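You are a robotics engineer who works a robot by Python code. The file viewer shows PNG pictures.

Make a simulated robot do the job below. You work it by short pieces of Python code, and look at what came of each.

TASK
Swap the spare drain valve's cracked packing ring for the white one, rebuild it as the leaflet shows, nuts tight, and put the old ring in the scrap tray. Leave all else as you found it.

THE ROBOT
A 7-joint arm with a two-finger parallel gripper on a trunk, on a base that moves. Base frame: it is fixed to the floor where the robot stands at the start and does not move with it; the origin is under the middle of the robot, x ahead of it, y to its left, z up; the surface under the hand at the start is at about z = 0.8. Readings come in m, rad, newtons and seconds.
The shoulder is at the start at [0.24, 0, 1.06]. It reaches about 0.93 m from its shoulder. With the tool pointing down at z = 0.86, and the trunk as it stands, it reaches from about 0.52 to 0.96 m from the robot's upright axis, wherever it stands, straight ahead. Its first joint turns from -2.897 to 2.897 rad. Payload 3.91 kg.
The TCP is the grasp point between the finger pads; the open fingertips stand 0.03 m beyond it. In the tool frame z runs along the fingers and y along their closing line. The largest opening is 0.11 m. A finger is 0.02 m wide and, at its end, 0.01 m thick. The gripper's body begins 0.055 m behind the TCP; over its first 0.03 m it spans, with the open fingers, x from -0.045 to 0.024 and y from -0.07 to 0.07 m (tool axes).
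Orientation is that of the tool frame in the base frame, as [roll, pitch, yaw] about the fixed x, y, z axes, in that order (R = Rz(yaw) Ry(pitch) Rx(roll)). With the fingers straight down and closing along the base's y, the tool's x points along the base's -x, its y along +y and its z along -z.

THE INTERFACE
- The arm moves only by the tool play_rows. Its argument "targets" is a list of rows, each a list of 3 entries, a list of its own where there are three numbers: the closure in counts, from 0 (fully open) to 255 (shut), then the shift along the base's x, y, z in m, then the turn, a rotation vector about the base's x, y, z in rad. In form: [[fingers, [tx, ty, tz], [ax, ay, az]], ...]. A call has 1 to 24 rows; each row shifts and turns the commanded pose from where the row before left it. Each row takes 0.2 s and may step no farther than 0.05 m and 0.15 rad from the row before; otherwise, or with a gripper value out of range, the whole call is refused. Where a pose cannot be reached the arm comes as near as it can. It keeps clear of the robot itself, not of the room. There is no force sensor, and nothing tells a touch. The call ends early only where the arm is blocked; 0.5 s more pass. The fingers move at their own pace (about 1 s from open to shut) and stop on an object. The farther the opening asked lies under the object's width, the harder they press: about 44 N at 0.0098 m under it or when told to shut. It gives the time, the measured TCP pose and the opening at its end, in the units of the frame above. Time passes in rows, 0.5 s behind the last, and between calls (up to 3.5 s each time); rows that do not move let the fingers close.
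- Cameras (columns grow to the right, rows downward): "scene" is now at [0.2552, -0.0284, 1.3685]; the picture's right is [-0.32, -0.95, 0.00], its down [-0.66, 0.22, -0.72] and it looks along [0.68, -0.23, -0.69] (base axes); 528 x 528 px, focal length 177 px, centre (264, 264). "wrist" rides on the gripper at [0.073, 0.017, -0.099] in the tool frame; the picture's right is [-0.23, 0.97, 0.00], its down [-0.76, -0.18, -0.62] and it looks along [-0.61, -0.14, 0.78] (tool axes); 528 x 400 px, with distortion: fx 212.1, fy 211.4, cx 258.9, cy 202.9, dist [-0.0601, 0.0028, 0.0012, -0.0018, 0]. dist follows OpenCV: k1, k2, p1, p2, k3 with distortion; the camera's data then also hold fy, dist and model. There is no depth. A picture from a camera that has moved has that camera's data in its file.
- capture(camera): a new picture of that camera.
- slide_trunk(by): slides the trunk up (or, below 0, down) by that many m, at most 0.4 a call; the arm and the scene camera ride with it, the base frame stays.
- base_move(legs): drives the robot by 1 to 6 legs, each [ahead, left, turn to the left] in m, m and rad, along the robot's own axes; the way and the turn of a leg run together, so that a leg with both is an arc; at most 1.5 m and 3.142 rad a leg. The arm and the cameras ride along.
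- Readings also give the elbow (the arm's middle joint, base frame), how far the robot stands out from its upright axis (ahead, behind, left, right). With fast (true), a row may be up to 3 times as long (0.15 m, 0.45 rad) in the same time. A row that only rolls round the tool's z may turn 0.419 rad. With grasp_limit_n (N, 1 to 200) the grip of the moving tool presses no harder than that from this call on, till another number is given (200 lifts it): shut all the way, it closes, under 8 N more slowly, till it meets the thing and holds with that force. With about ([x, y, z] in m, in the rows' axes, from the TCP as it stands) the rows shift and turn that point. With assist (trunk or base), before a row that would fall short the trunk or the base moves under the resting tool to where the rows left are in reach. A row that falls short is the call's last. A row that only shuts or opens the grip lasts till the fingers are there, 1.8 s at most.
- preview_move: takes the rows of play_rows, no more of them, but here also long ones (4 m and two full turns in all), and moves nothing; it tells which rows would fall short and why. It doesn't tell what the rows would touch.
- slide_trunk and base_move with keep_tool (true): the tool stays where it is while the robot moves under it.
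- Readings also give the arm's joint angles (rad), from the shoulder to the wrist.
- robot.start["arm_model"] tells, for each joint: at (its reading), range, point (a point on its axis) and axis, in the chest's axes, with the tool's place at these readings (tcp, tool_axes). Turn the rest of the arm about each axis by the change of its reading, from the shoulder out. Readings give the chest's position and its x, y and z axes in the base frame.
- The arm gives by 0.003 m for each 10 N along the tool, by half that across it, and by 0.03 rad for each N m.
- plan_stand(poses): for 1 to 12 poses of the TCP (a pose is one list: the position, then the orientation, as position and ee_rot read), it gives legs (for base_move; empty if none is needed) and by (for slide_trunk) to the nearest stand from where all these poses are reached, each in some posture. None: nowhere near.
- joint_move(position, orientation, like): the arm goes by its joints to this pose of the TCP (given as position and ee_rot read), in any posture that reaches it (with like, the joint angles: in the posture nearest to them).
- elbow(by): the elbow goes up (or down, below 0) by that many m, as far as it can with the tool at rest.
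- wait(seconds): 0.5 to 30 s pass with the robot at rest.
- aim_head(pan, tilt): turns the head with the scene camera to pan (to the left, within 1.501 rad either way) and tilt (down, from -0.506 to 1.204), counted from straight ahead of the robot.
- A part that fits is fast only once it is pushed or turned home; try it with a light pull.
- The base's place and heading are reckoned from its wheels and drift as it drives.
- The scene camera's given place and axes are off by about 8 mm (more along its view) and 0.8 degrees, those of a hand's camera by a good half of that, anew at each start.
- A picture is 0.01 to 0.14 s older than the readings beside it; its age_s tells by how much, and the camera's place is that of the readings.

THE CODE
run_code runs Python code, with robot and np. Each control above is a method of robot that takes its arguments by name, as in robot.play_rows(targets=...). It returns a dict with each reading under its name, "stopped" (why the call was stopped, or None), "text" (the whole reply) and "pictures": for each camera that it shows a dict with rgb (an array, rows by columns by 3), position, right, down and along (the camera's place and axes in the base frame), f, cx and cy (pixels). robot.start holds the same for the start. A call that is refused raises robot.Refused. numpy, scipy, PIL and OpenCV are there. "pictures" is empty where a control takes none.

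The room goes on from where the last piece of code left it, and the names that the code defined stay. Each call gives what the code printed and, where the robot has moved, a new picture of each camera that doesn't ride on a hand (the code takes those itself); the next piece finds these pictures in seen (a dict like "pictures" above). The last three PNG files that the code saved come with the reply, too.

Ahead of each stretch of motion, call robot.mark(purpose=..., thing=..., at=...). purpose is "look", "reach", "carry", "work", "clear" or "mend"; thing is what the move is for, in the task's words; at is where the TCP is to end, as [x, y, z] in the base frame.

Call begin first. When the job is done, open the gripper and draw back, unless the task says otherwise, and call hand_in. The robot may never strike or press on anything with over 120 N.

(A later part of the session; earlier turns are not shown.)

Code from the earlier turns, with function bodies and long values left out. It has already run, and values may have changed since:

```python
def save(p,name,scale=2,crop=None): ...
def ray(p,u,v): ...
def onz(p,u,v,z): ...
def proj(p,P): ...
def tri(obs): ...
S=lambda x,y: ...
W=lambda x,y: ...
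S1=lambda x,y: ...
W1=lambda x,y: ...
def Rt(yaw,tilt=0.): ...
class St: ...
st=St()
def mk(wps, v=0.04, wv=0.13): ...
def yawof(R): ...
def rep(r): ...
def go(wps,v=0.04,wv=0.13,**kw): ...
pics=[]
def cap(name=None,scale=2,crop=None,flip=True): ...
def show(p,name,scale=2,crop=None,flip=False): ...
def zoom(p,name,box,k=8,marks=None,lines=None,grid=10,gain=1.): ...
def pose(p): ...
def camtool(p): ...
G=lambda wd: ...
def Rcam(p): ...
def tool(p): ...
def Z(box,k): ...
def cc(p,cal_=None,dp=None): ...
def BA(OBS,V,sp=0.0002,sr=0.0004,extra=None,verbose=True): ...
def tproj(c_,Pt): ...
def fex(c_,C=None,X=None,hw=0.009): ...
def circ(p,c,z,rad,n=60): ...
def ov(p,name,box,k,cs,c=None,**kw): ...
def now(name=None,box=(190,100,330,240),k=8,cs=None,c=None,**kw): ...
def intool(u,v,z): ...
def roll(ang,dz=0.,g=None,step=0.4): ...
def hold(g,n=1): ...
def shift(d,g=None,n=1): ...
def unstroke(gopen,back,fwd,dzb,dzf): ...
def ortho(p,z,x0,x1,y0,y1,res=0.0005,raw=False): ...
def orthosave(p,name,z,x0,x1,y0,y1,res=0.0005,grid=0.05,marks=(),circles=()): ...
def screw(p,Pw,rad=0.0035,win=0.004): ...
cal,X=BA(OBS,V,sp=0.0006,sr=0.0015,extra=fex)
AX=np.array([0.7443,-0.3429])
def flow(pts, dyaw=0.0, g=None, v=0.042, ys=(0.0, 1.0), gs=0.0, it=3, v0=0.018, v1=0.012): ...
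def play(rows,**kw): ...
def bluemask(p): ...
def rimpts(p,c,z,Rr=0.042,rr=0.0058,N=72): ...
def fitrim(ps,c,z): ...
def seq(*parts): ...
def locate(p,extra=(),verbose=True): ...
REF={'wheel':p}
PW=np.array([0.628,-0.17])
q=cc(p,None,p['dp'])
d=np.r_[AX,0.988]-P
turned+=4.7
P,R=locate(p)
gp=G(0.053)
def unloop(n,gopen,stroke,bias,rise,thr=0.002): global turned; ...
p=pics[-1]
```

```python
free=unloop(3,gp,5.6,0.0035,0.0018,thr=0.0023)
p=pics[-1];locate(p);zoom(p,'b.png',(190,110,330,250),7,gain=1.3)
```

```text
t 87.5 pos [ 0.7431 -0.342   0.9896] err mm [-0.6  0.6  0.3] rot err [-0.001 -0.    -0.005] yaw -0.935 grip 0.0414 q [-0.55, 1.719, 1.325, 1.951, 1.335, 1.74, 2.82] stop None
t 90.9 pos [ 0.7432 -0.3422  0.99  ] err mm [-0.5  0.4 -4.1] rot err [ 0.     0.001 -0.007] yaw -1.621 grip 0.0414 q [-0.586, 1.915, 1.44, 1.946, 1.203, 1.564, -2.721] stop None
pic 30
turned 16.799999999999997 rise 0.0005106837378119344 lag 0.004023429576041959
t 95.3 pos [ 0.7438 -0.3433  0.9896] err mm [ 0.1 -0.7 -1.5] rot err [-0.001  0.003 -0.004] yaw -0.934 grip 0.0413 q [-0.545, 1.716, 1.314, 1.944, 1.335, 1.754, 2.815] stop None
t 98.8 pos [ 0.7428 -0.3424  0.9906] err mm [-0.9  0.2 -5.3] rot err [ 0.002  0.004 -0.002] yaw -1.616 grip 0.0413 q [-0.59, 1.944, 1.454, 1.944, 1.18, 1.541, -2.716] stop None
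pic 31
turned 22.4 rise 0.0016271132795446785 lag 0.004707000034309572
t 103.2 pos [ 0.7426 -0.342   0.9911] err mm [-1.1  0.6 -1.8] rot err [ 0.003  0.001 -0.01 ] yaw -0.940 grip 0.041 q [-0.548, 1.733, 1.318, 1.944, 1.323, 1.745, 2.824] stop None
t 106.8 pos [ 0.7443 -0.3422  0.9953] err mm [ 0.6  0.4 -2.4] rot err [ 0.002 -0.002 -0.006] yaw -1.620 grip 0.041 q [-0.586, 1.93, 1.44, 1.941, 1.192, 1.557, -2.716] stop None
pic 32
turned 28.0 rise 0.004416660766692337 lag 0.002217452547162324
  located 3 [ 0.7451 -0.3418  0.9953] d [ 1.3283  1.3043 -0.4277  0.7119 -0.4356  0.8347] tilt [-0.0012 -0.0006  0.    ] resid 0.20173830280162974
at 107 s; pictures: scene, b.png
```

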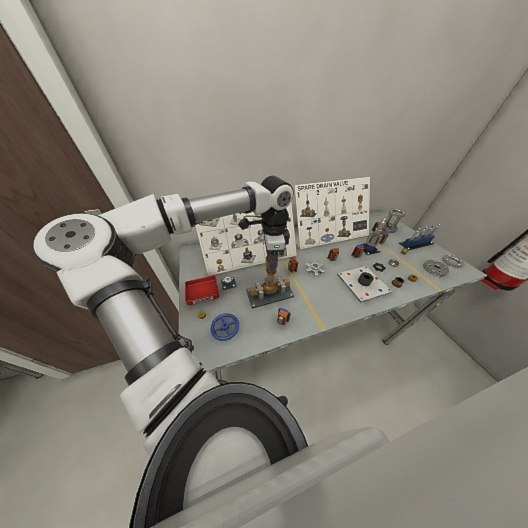

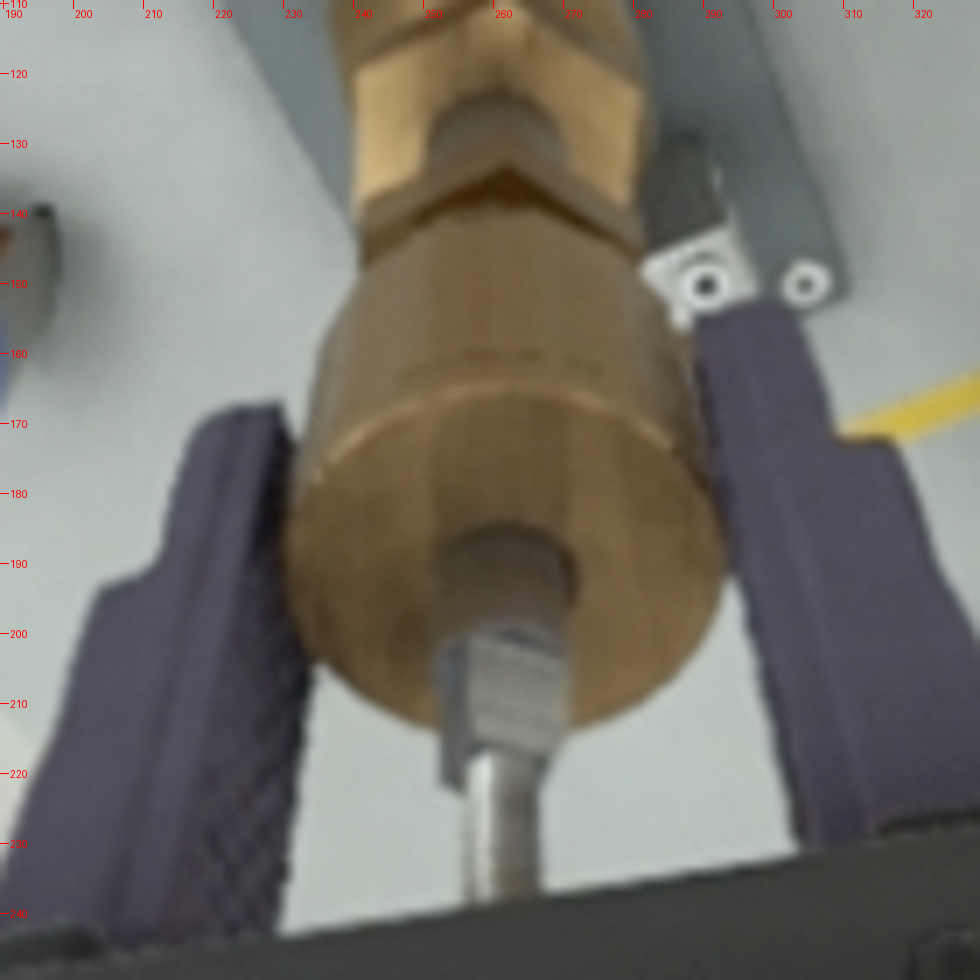

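```python
robot.mark(purpose='carry',thing='packing nut',at=[0.635,-0.275,0.845])
play(shift([0,0,0.012],n=2))
assert st.p[2]-st.r['position'][2]<0.004
play(flow([st.p+[0,0,0.081]],v=0.025,v0=0.012))
p=cap();locate(p);zoom(p,'b.png',(190,80,330,230),7,gain=1.3)
s3=robot.capture(camera='scene')['pictures']['scene'];save(s3,'s.png',12,(240,215,310,310))
```

```text
t 107.7 pos [ 0.7436 -0.3424  1.0068] err mm [-0.1  0.2 -2.9] rot err [ 0.002 -0.002 -0.004] yaw -1.618 grip 0.041 q [-0.586, 1.944, 1.421, 1.927, 1.171, 1.574, -2.71] stop None
t 109.0 pos [ 0.7439 -0.3428  1.0879] err mm [ 0.2 -0.2 -2.8] rot err [ 0.002 -0.002 -0.006] yaw -1.620 grip 0.041 q [-0.579, 2.03, 1.299, 1.806, 1.059, 1.702, -2.667] stop None
pic 33
  located 3 [ 0.7449 -0.3426  1.0885] d [-0.4535 -0.197  -0.9075  0.0207 -0.2955  0.1705] tilt [-0.0001 -0.0032 -0.    ] resid 0.026629792190306034
at 109 s; pictures: scene, b.png, s.png
```

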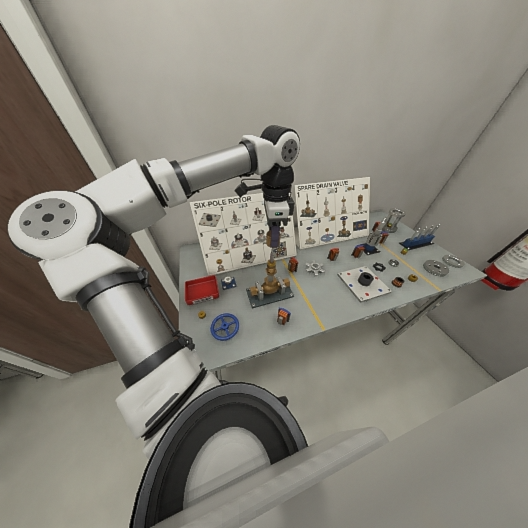

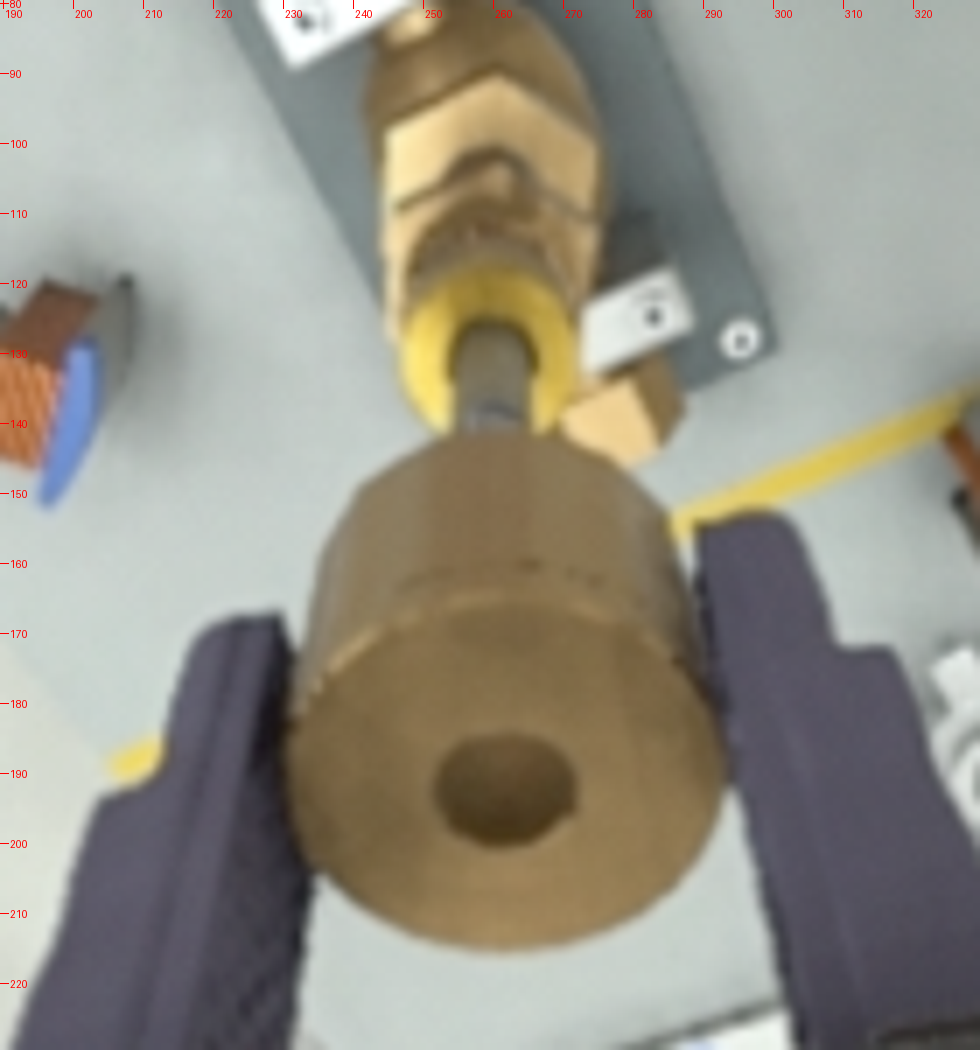

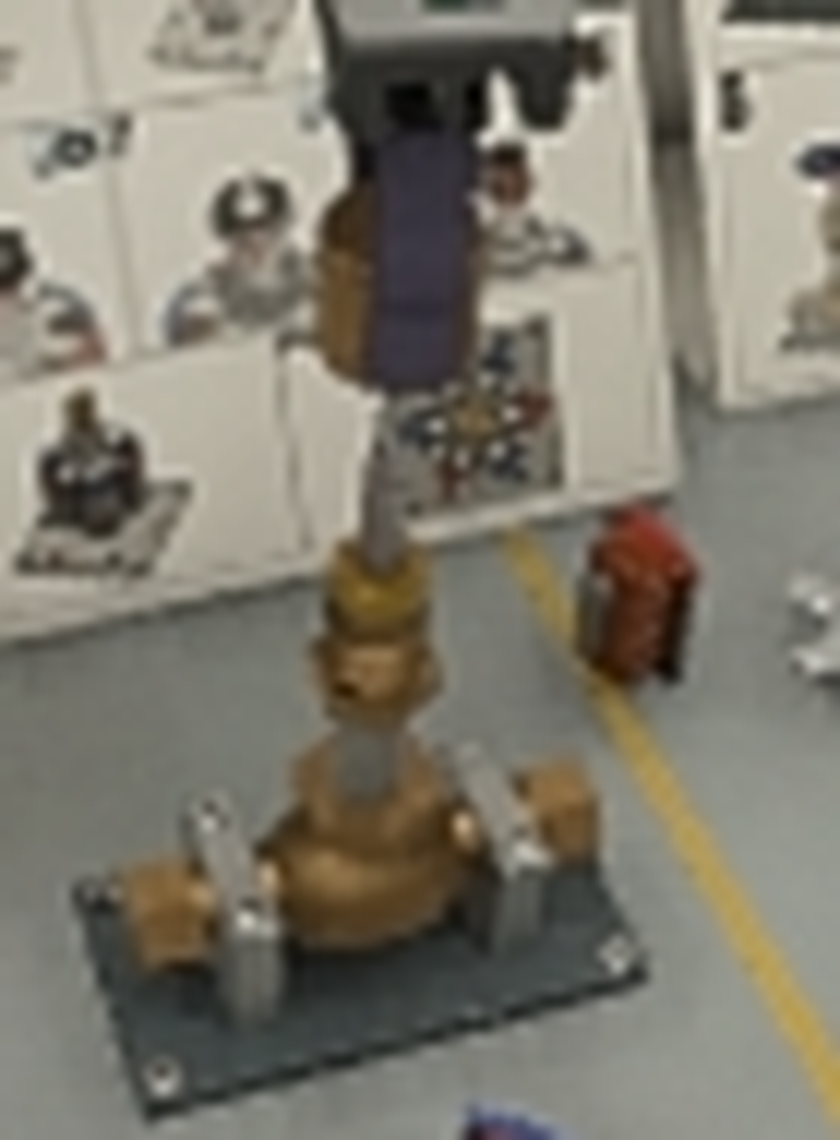

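```python
PP=np.array([0.622,-0.275])
rows=flow([[0.72,-0.33,1.105],[0.63,-0.28,1.08],np.r_[PP,0.98],np.r_[PP,0.853]],dyaw=4.2-st.yaw,ys=(0.05,0.7))
print(len(rows),robot.preview_move(targets=rows)['text'])
robot.mark(purpose='carry',thing='packing nut',at=[*PP,0.8445])
r=play(rows);print(r['elbow'])
p=cap('a.png',2,flip=False)
play(shift([0,0,-0.009],n=3))
p=now()
```

```text
11 every row is in reach
t 111.7 pos [ 0.6223 -0.2757  0.8493] err mm [ 0.3 -0.7 -3.7] rot err [-0.     0.002 -0.008] yaw -2.092 grip 0.041 q [-0.888, 1.653, 1.618, 2.449, 1.553, 1.478, -2.428] stop None
[0.5185, 0.0725, 1.0871]
pic 34
t 112.7 pos [ 0.6206 -0.2736  0.8412] err mm [-1.4  1.4 -2.8] rot err [ 0.     0.003 -0.008] yaw -2.092 grip 0.041 q [-0.888, 1.644, 1.644, 2.449, 1.578, 1.47, -2.428] stop None
pic 35
  true [ 0.6232 -0.2746  0.8417] minus cmd mm [ 1.23  0.43 -2.28] rot [-0.0012  0.003  -0.0086] yaw -2.0918
at 113 s; pictures: scene, a.png
```

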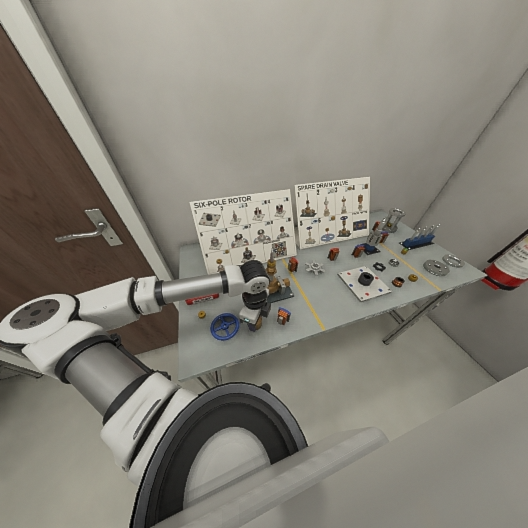

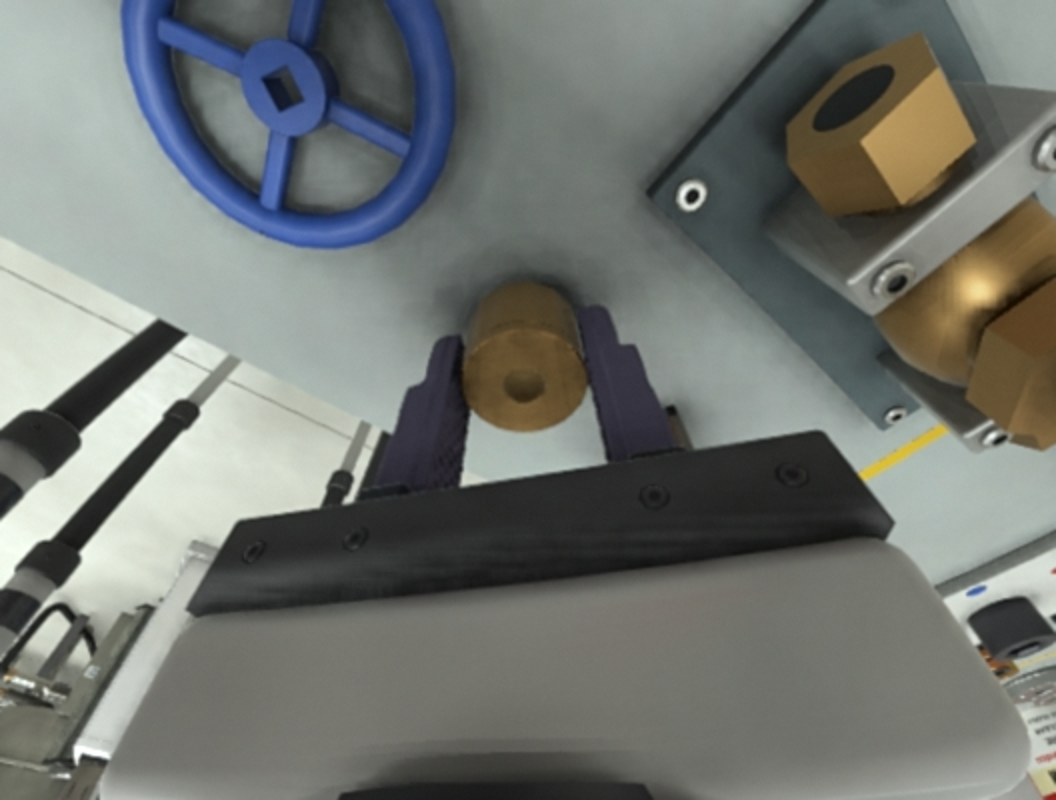

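```python
play(shift([0,0,-0.002],n=2))
p=now()
```

```text
t 113.6 pos [ 0.622  -0.2724  0.8394] err mm [ 0.   2.6 -2.6] rot err [ 0.     0.003 -0.008] yaw -2.092 grip 0.041 q [-0.887, 1.642, 1.648, 2.449, 1.581, 1.468, -2.428] stop None
pic 36
  true [ 0.6223 -0.2743  0.8391] minus cmd mm [ 0.35  0.69 -2.89] rot [ 0.0011  0.0034 -0.0093] yaw -2.0925
at 114 s; pictures: scene
```

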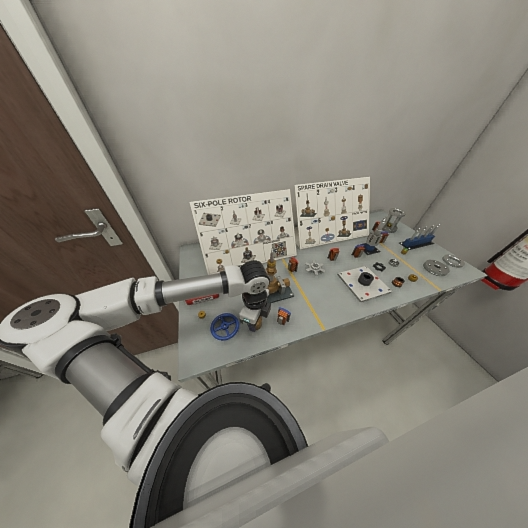

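```python
def tcirc(z,rad,c=(0,0),n=60):
    t=np.linspace(0,2*np.pi,n);return tproj(cal,np.c_[c[0]+rad*np.cos(t),c[1]+rad*np.sin(t),np.full(n,z)])
zoom(pics[36],'a.png',(215,125,310,225),11,lines=[tcirc(z,0.0205) for z in(0.004,0.035,0.040)]+[tcirc(0.004,0.006)],gain=1.5)
zoom(pics[34],'b.png',(215,125,310,225),11,gain=1.5)
```

```text
at 114 s; pictures: a.png, b.png
```

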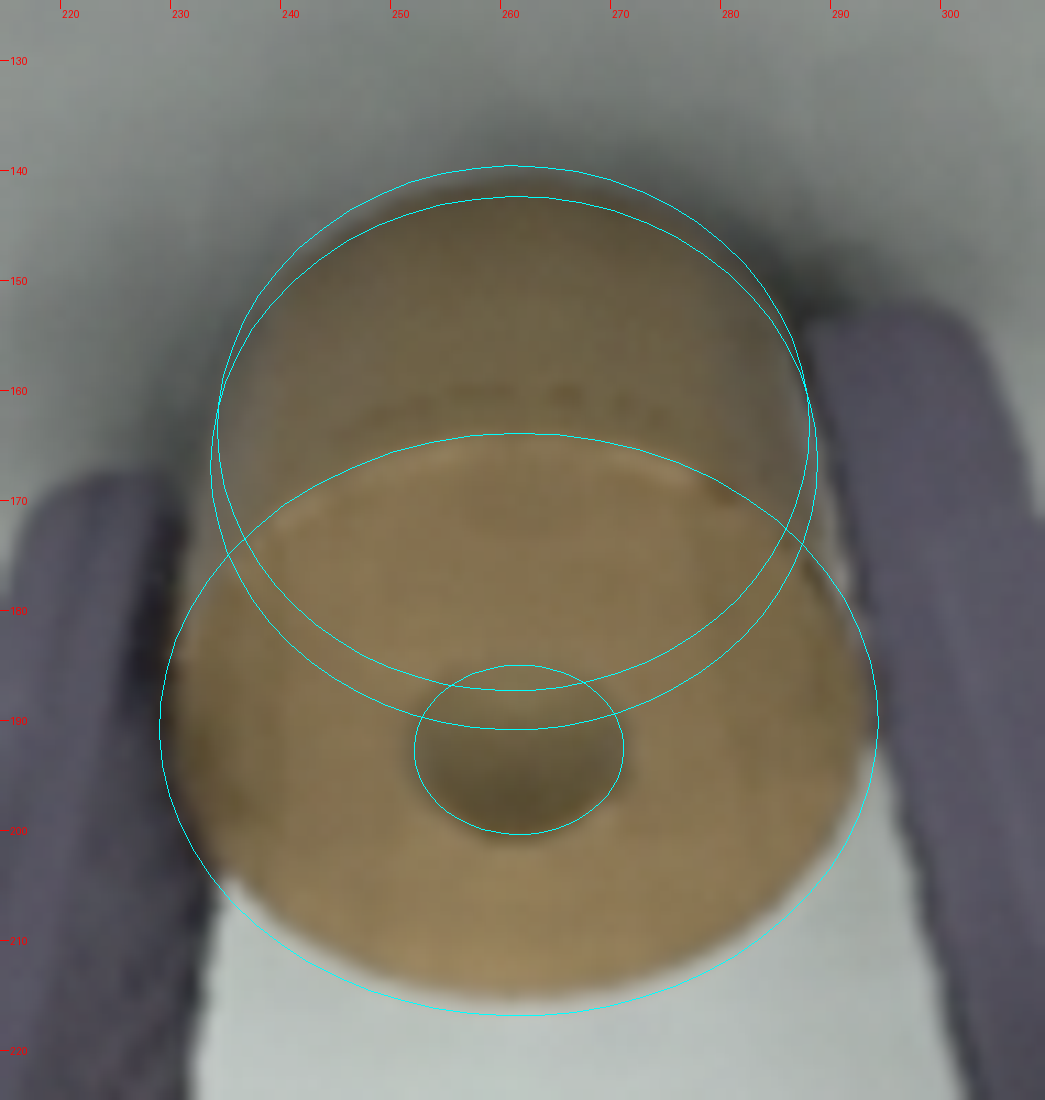

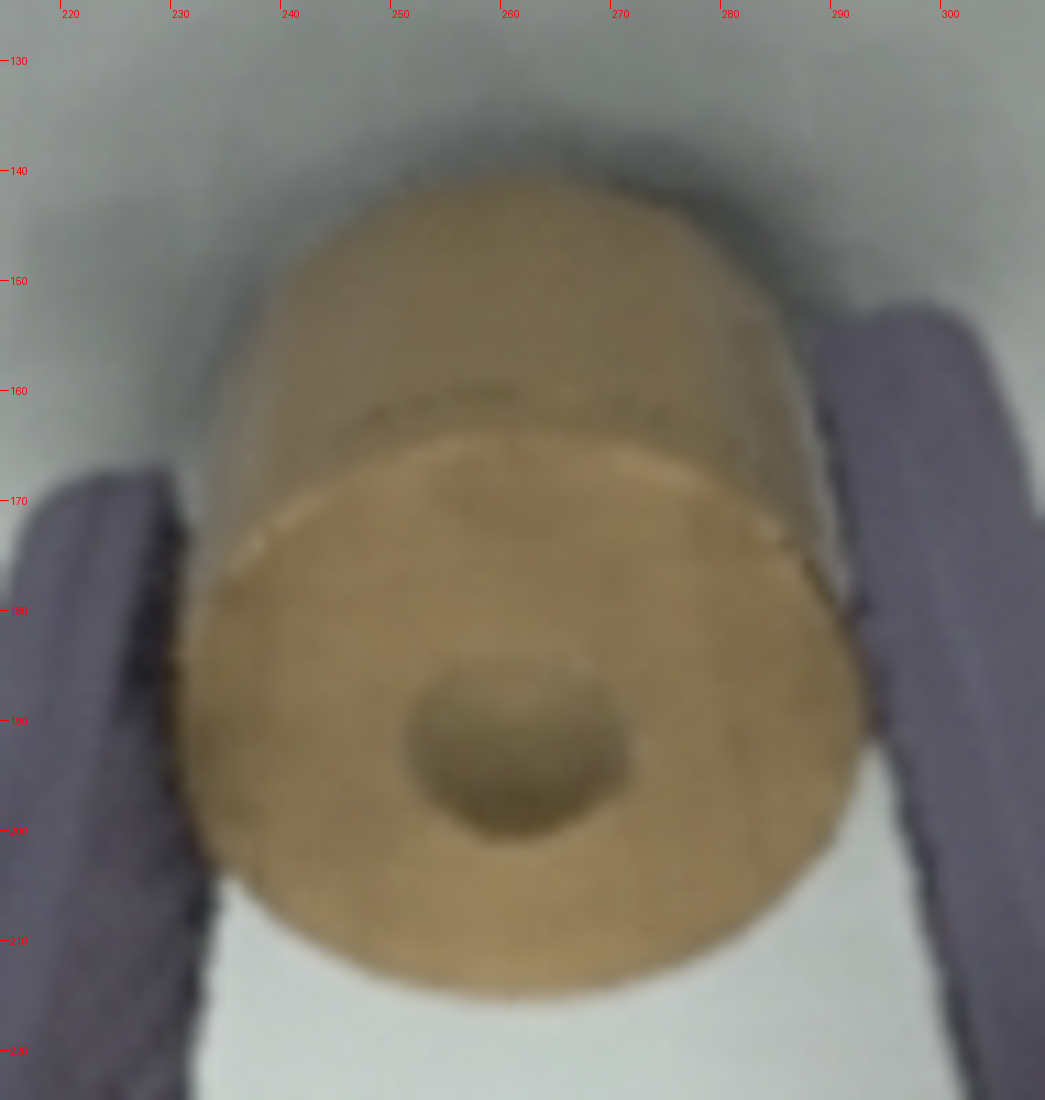

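```python
play(shift([0,0,-0.004],n=2))
p=now()
```

```text
t 114.1 pos [ 0.6219 -0.2724  0.8394] err mm [-0.1  2.6  1.4] rot err [ 0.002 -0.002 -0.008] yaw -2.092 grip 0.041 q [-0.887, 1.642, 1.649, 2.449, 1.587, 1.468, -2.429] stop None
pic 37
  true [ 0.6213 -0.2736  0.841 ] minus cmd mm [-0.74  1.39  3.  ] rot [ 0.0018 -0.002  -0.0078] yaw -2.0910
at 114 s; pictures: scene
```

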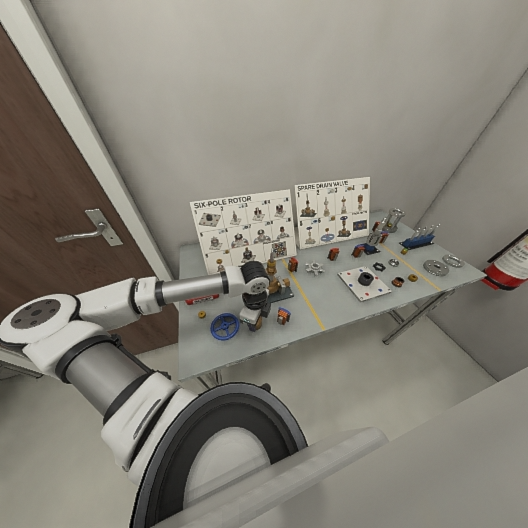

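```python
PP_pose=(st.p.copy(),st.yaw)
robot.mark(purpose='clear',thing='packing nut',at=[*PP,0.885])
g1=G(0.058)
play(shift([0,0,0.003],g=g1)+hold(g1)+shift([0,0,0.015],g=g1)+shift([0,0,0.03],g=g1))
p=cap();REF['pnut_table']=p
robot.mark(purpose='reach',thing='gland',at=[*AX,1.0])
play(flow([np.r_[PP,1.02],[0.66,-0.295,1.11],np.r_[AX,1.11],np.r_[AX,1.028]],dyaw=3.2-st.yaw,g=G(0.046),ys=(0.25,0.95),gs=0.2,v0=0.035))
p=cap();P,R=locate(p)
q=cc(p,None,p['dp'])
zoom(p,'a.png',(220,110,305,210),11,lines=[circ(q,AX,z,rad) for z,rad in[(1.030,.003),(0.974,.014),(0.966,.014),(0.958,.014)]],gain=1.3)
zoom(p,'b.png',(220,110,305,210),11,gain=1.5)
```

```text
t 115.5 pos [ 0.6209 -0.2756  0.8836] err mm [-1.1 -0.6 -2.4] rot err [ 0.004 -0.001 -0.008] yaw -2.092 grip 0.0579 q [-0.895, 1.698, 1.497, 2.447, 1.435, 1.522, -2.421] stop None
pic 38
t 118.2 pos [ 0.7433 -0.3419  1.0248] err mm [-1.   1.  -3.2] rot err [ 0.002  0.    -0.003] yaw -3.087 grip 0.0461 q [-0.553, 1.845, 1.293, 1.892, 1.218, 1.74, -1.281] stop None
pic 39
  located 4 [ 0.7451 -0.343   1.0262] d [ 1.8018  0.1056 -0.8971 -0.4809 -0.4532  0.1256] tilt [ 0.0017  0.0008 -0.    ] resid 0.18136583441102516
at 118 s; pictures: scene, a.png, b.png
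```

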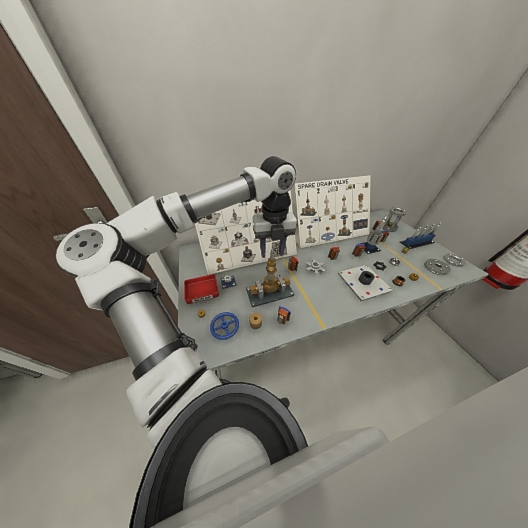

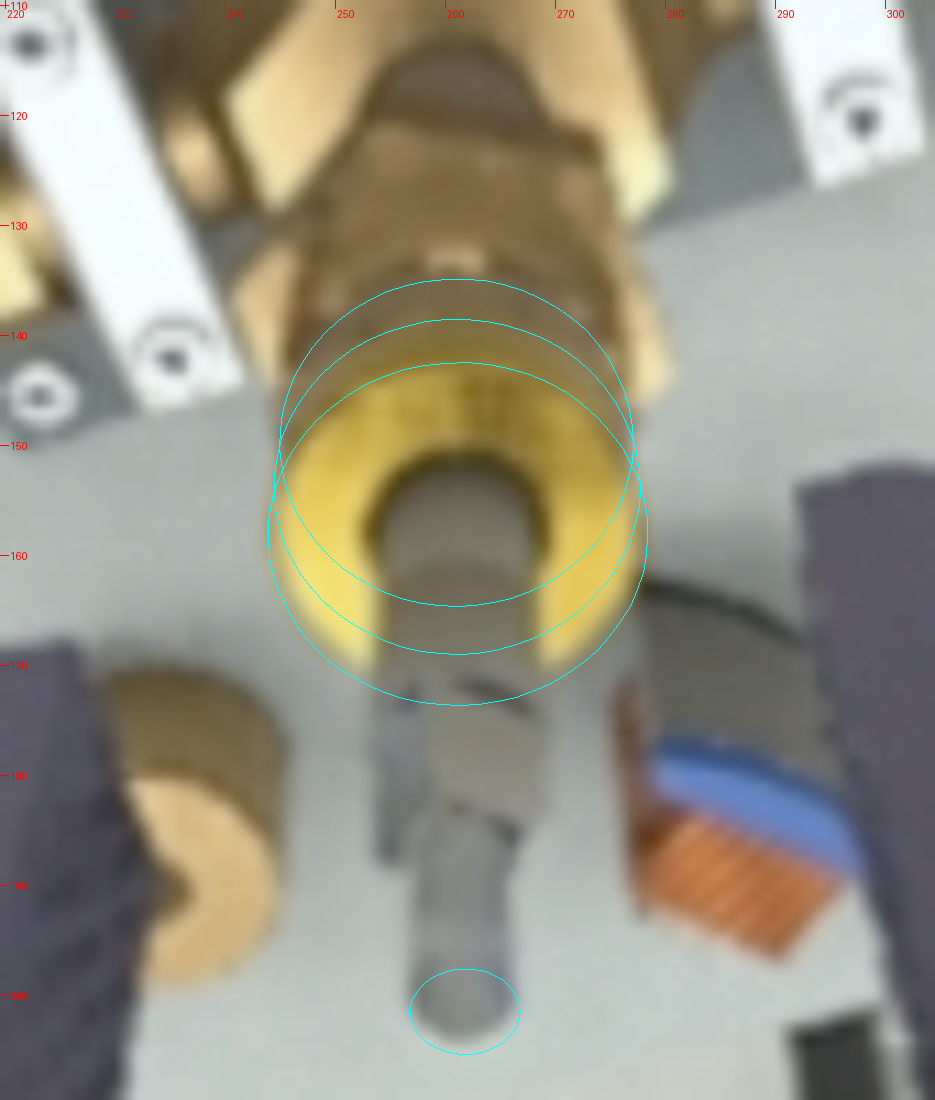

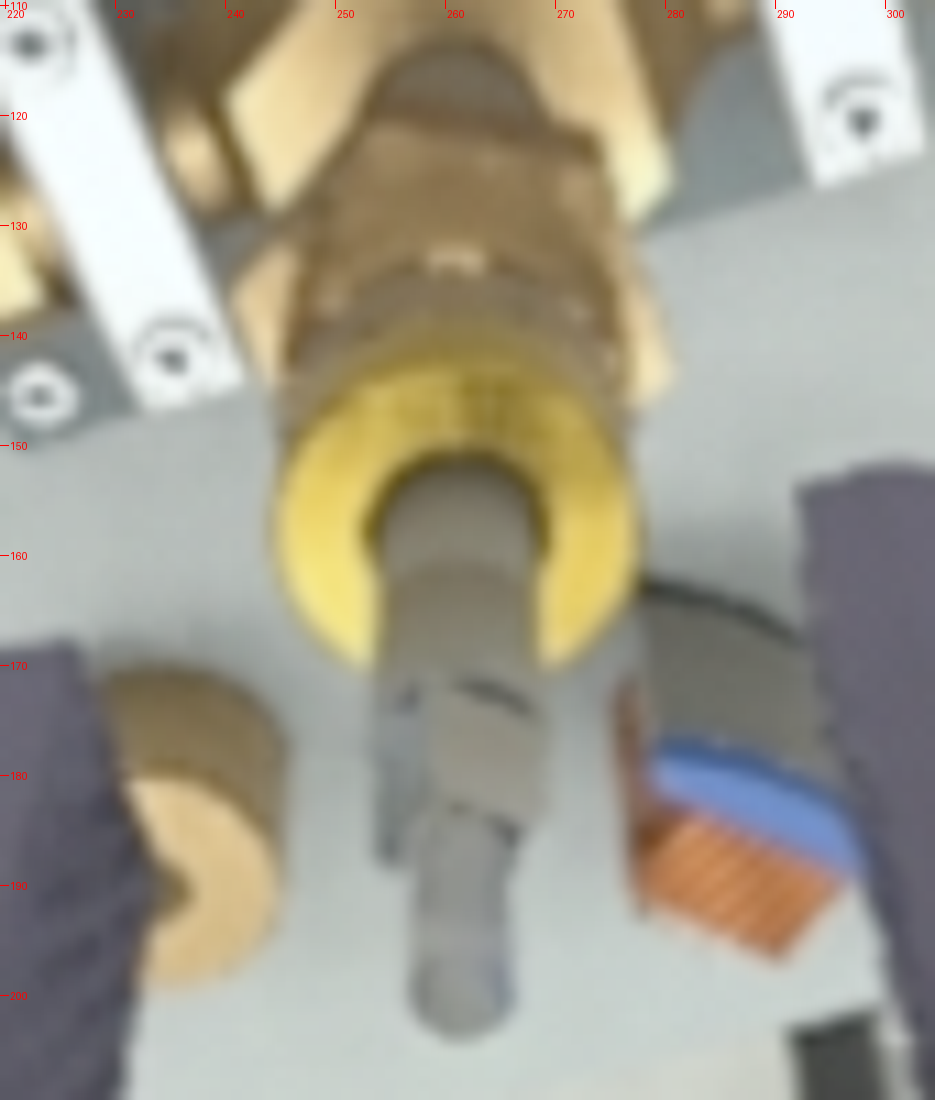

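```python
play(flow([st.p+np.r_[AX,0.9985]-P],v1=0.008,g=G(0.04)))
p=cap();P,R=locate(p)
q=cc(p,None,p['dp'])
zoom(p,'a.png',(220,125,305,225),11,lines=[circ(q,AX,z,rad) for z,rad in[(1.004,.0055),(0.974,.0135),(0.966,.0135),(0.956,.014)]],gain=1.3)
zoom(p,'b.png',(220,125,305,225),11,gain=1.5)
```

```text
t 119.3 pos [ 0.7421 -0.3413  0.9971] err mm [-1.4  1.5 -3.2] rot err [ 0.002  0.001 -0.003] yaw -3.087 grip 0.04 q [-0.562, 1.81, 1.339, 1.929, 1.262, 1.7, -1.288] stop None
pic 40
  located 4 [ 0.7454 -0.3419  0.9974] d [ 1.0299 -0.7576 -0.4044 -0.4568 -0.3946  1.167 ] tilt [ 0.0018  0.0022 -0.    ] resid 0.15545214855859513
at 119 s; pictures: scene, a.png, b.png
```

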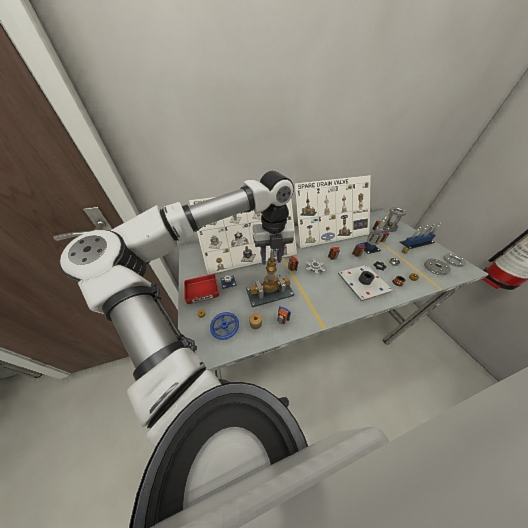

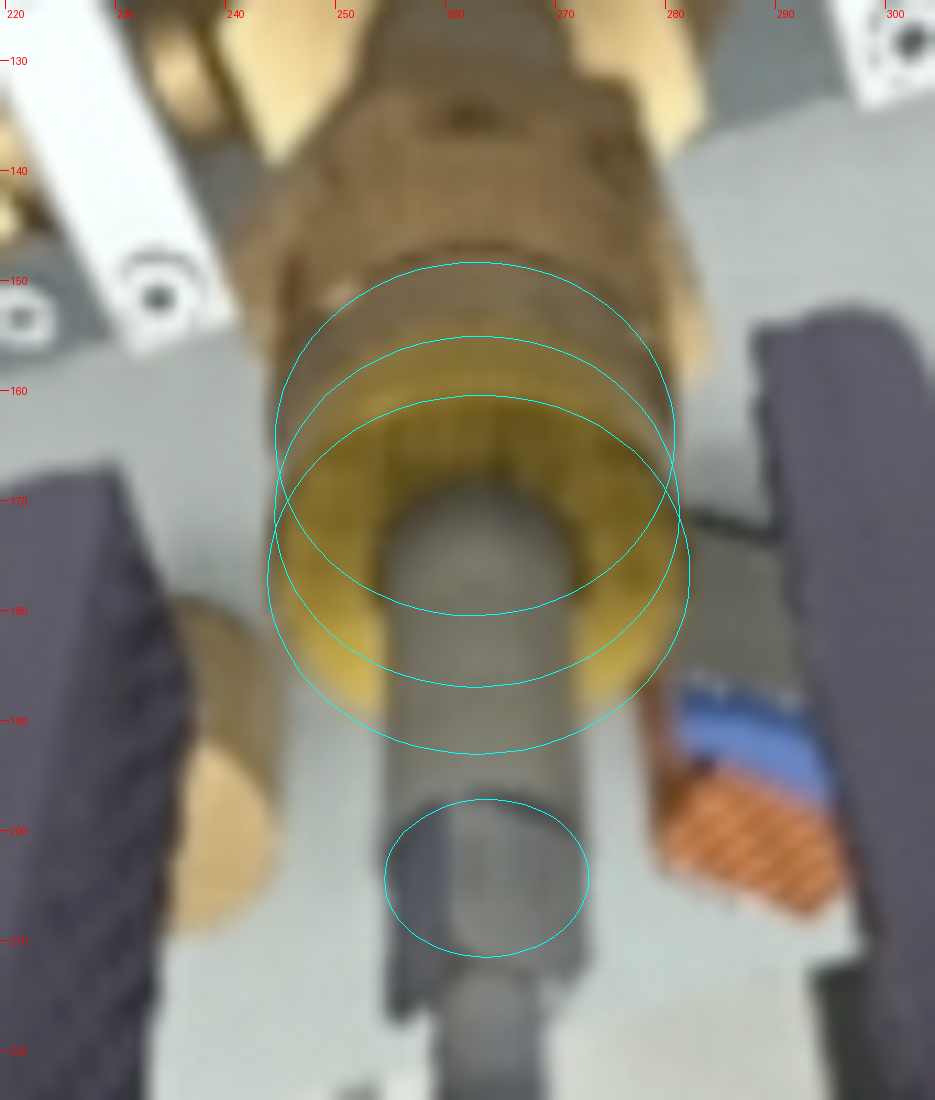

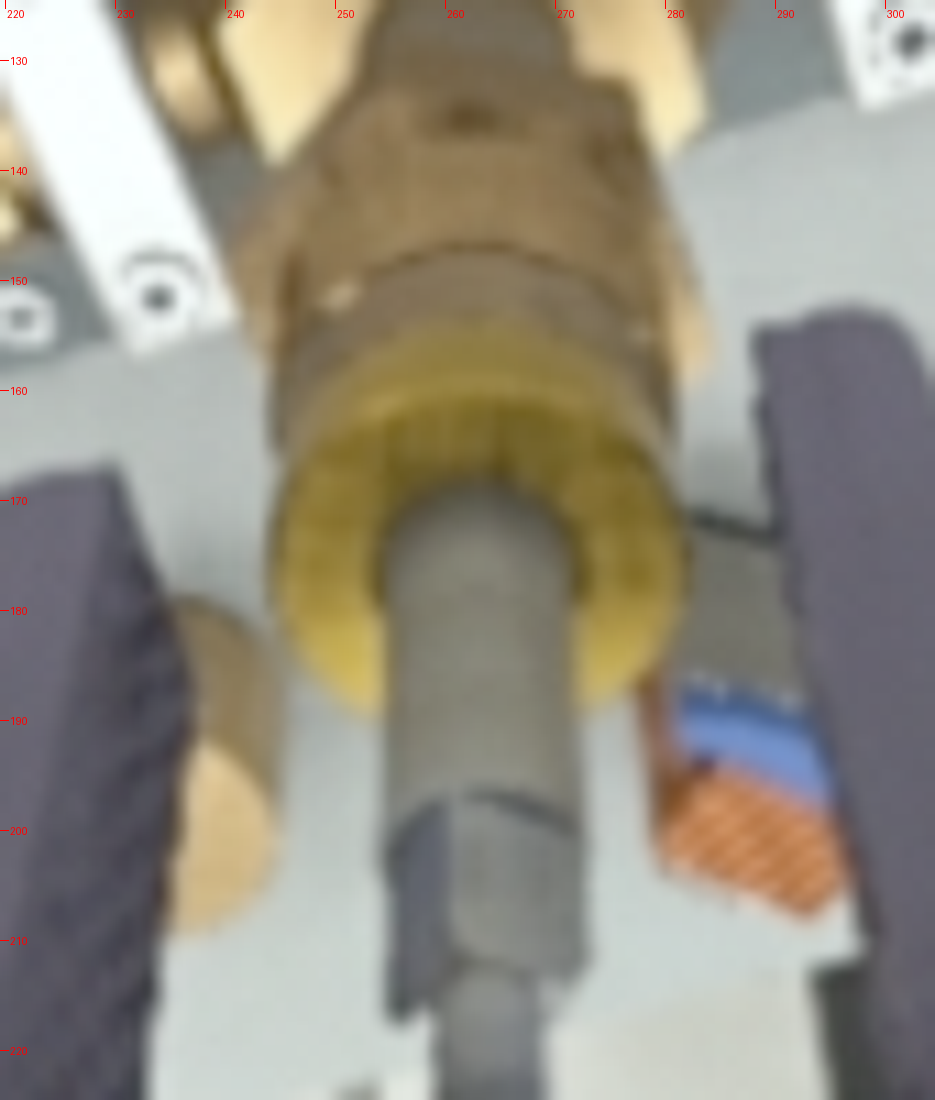

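```python
play(shift([-0.001,-0.001,-0.0005],g=255)+hold(255),grasp_limit_n=30)
p=cap();P,R=locate(p);REF['gland']=p;print(st.p)
zoom(p,'a.png',(220,125,305,225),9,gain=1.5)
robot.mark(purpose='carry',thing='gland',at=[0.715,-0.19,0.832])
play(flow([st.p+[0,0,0.078]],v=0.022,v0=0.008))
p=cap();P,R=locate(p)
zoom(p,'b.png',(220,105,305,205),9,gain=1.5)
```

```text
t 120.3 pos [ 0.7433 -0.3419  0.9979] err mm [ 0.8  1.9 -1.9] rot err [ 0.002  0.    -0.003] yaw -3.087 grip 0.0266 q [-0.562, 1.812, 1.339, 1.934, 1.26, 1.698, -1.293] stop None
pic 41
  located 5 [ 0.7438 -0.3429  0.9978] d [ 0.4178  0.1049  0.4999 -0.1324  0.0263 -0.1665] tilt [ 0.0016 -0.0003  0.    ] resid 0.39295003209778656
[ 0.7425 -0.3438  0.9998]
t 121.7 pos [ 0.7436 -0.3445  1.076 ] err mm [ 1.1 -0.7 -1.8] rot err [ 0.002  0.    -0.003] yaw -3.087 grip 0.0263 q [-0.539, 1.916, 1.229, 1.813, 1.143, 1.801, -1.258] stop None
pic 42
  located 6 [ 0.7446 -0.3443  1.0766] d [ 0.3943  0.4026  1.2013  0.3341 -0.8516 -0.496 ] tilt [ 0.0027  0.0002 -0.    ] resid 0.15845300351931257
at 122 s; pictures: scene, a.png, b.png
```

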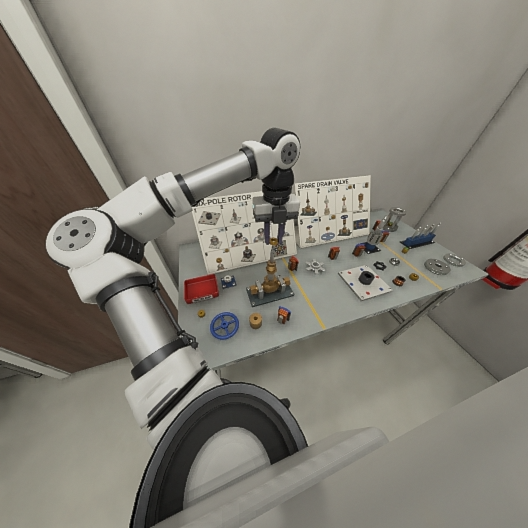

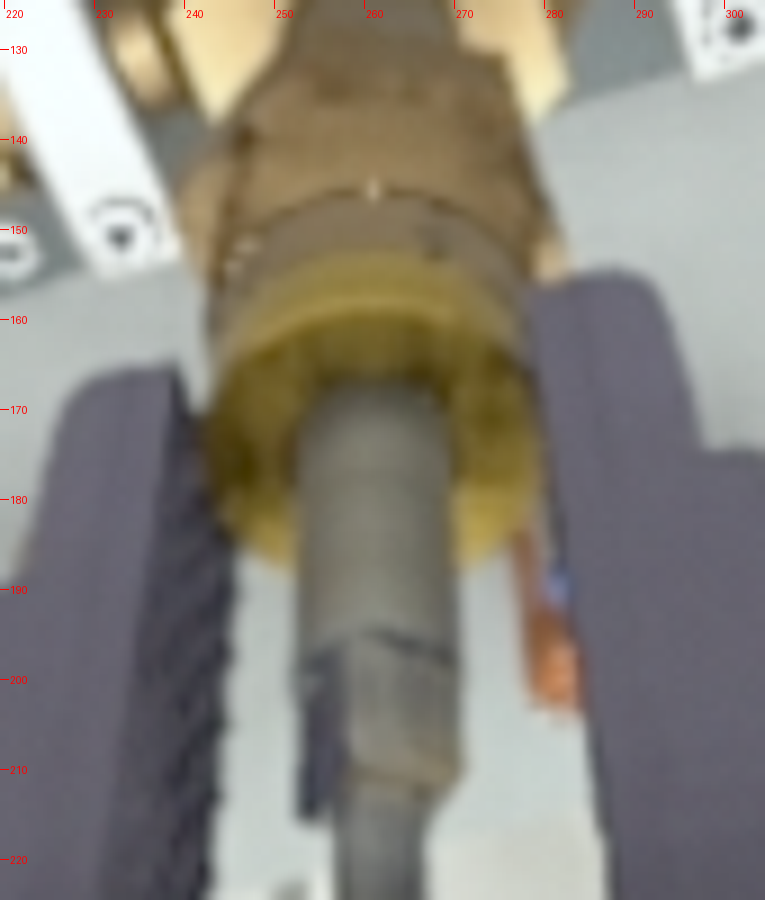

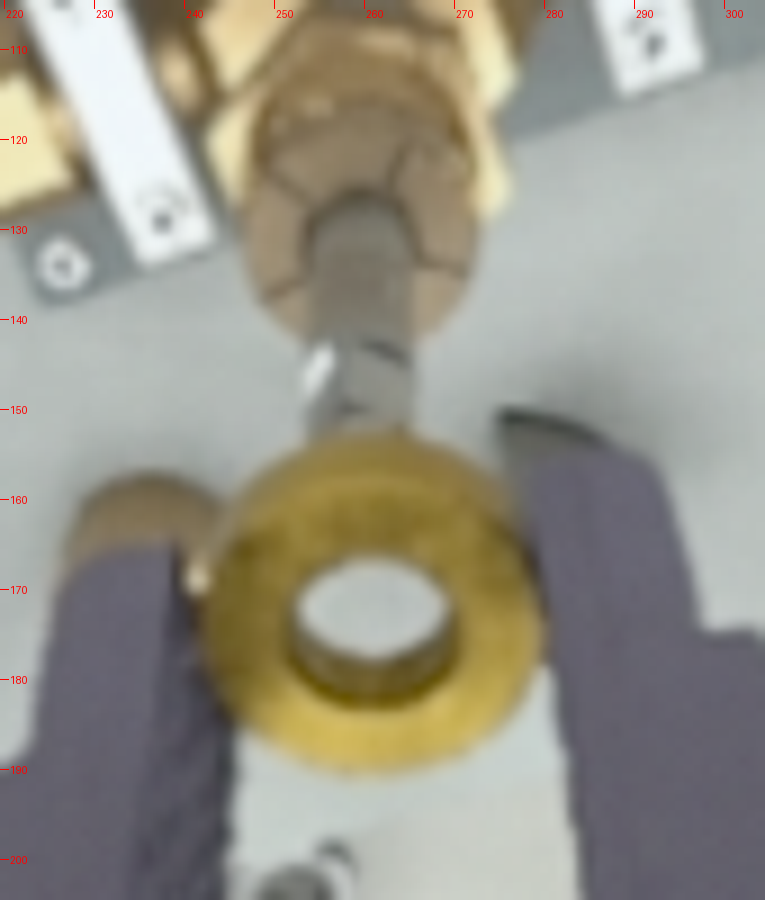

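```python
PG=np.array([0.712,-0.195])
rows=flow([[0.74,-0.325,1.09],[0.716,-0.21,1.06],np.r_[PG,0.95],np.r_[PG,0.84]])
r=play(rows)
p=cap('a.png',2,flip=False)
play(shift([0,0,-0.0085],n=3))
p=now()
```

```text
t 124.4 pos [ 0.7121 -0.1947  0.8367] err mm [ 0.1  0.3 -3.3] rot err [ 0.002  0.    -0.003] yaw -3.087 grip 0.0263 q [-0.984, 1.59, 1.627, 2.169, 1.587, 1.515, -1.059] stop None
pic 43
t 125.1 pos [ 0.7112 -0.1959  0.8312] err mm [-0.8 -0.9 -0.3] rot err [ 0.002  0.    -0.003] yaw -3.087 grip 0.0263 q [-0.981, 1.585, 1.641, 2.169, 1.6, 1.506, -1.061] stop None
pic 44
  true [ 0.7122 -0.1978  0.8316] minus cmd mm [ 0.2  -2.75  0.12] rot [-0.0002  0.0016 -0.0021] yaw -3.0853
at 125 s; pictures: scene, a.png
```

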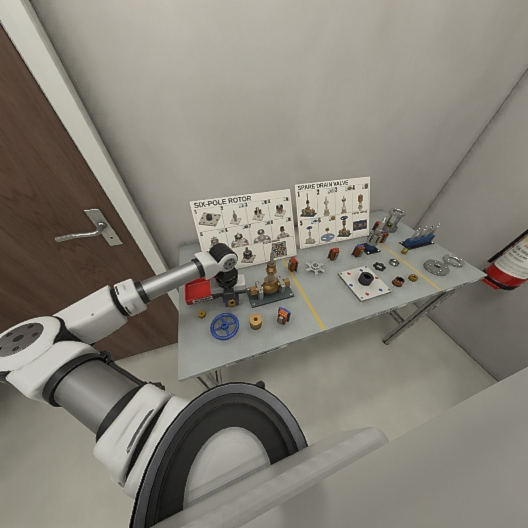

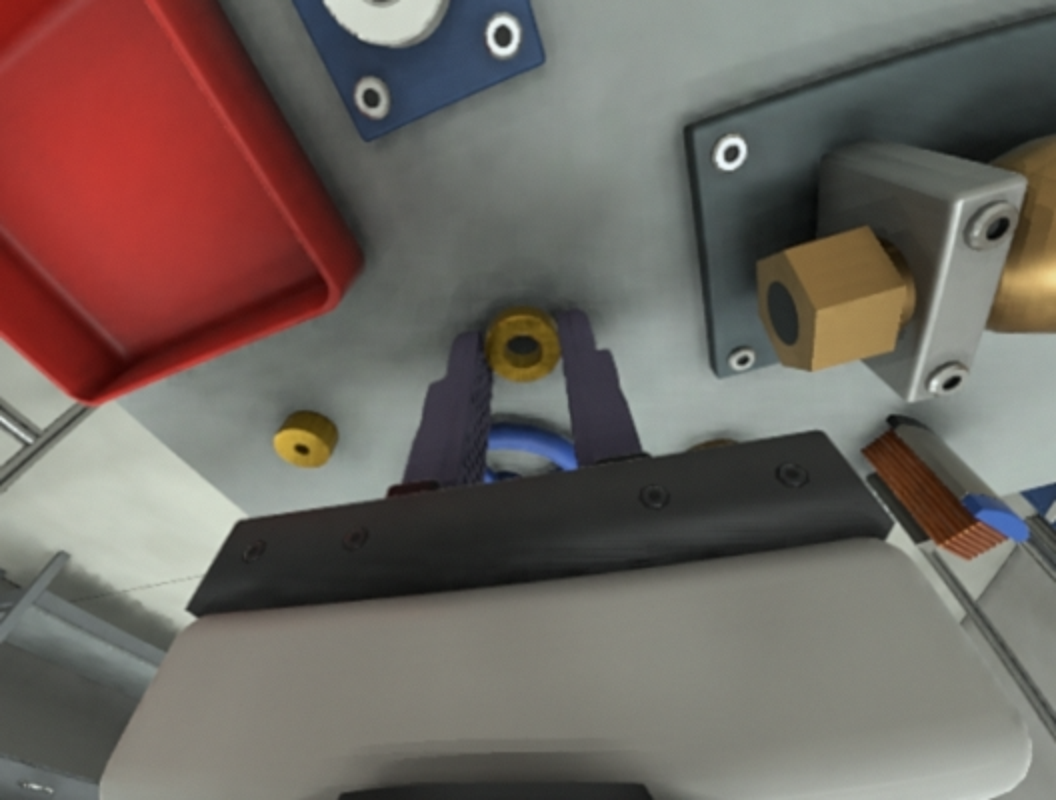

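```python
PG_pose=(st.p.copy(),st.yaw)
robot.mark(purpose='clear',thing='gland',at=[*PG,0.9])
g1=G(0.044)
play(shift([0,0,0.002],g=g1)+hold(g1)+shift([0,0,0.012],g=g1)+shift([0,0,0.026],g=g1)+shift([0,0,0.035],g=g1))
p=cap('b.png',2,flip=False);locate(p);REF['gland_table']=p
robot.mark(purpose='reach',thing='cracked packing ring',at=[*AX,0.9875])
play(flow([np.r_[PG,1.02],[0.725,-0.25,1.11],np.r_[AX,1.11],np.r_[AX,1.0]+[0,0,0.002]],dyaw=1.6-st.yaw,g=G(0.042),ys=(0.15,0.95),gs=0.2,v0=0.035))
p=cap();P,R=locate(p)
q=cc(p,None,p['dp'])
zoom(p,'a.png',(220,125,305,225),11,lines=[circ(q,AX,z,rad) for z,rad in[(1.004,.0055),(0.9645,.0135),(0.9545,.0135)]],gain=1.3)
```

```text
t 126.6 pos [ 0.7092 -0.1953  0.9045] err mm [-2.8 -0.3 -2. ] rot err [ 0.002 -0.002 -0.003] yaw -3.087 grip 0.044 q [-0.99, 1.677, 1.478, 2.168, 1.431, 1.588, -1.058] stop None
pic 45
  located 4 [ 0.7123 -0.1967  0.9065] d [ 1.5625 -1.4204  1.2089 -0.6808 -0.1105  1.2785] tilt [ 0.0008  0.0001 -0.    ] resid 0.18287934120147042
t 129.7 pos [ 0.7431 -0.3434  0.9983] err mm [-1.2 -0.5 -3.7] rot err [ 0.002  0.002 -0.004] yaw 1.596 grip 0.0413 q [-0.552, 1.768, 1.326, 1.932, 1.295, 1.726, 0.302] stop None
pic 46
  located 2 [ 0.745  -0.3439  0.999 ] d [ 1.4394 -0.6152  0.2595 -0.5084 -0.7714  0.6763] tilt [0.0015 0.0015 0.    ] resid 0.08421547348223157
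at 130 s; pictures: scene, b.png, a.png
```

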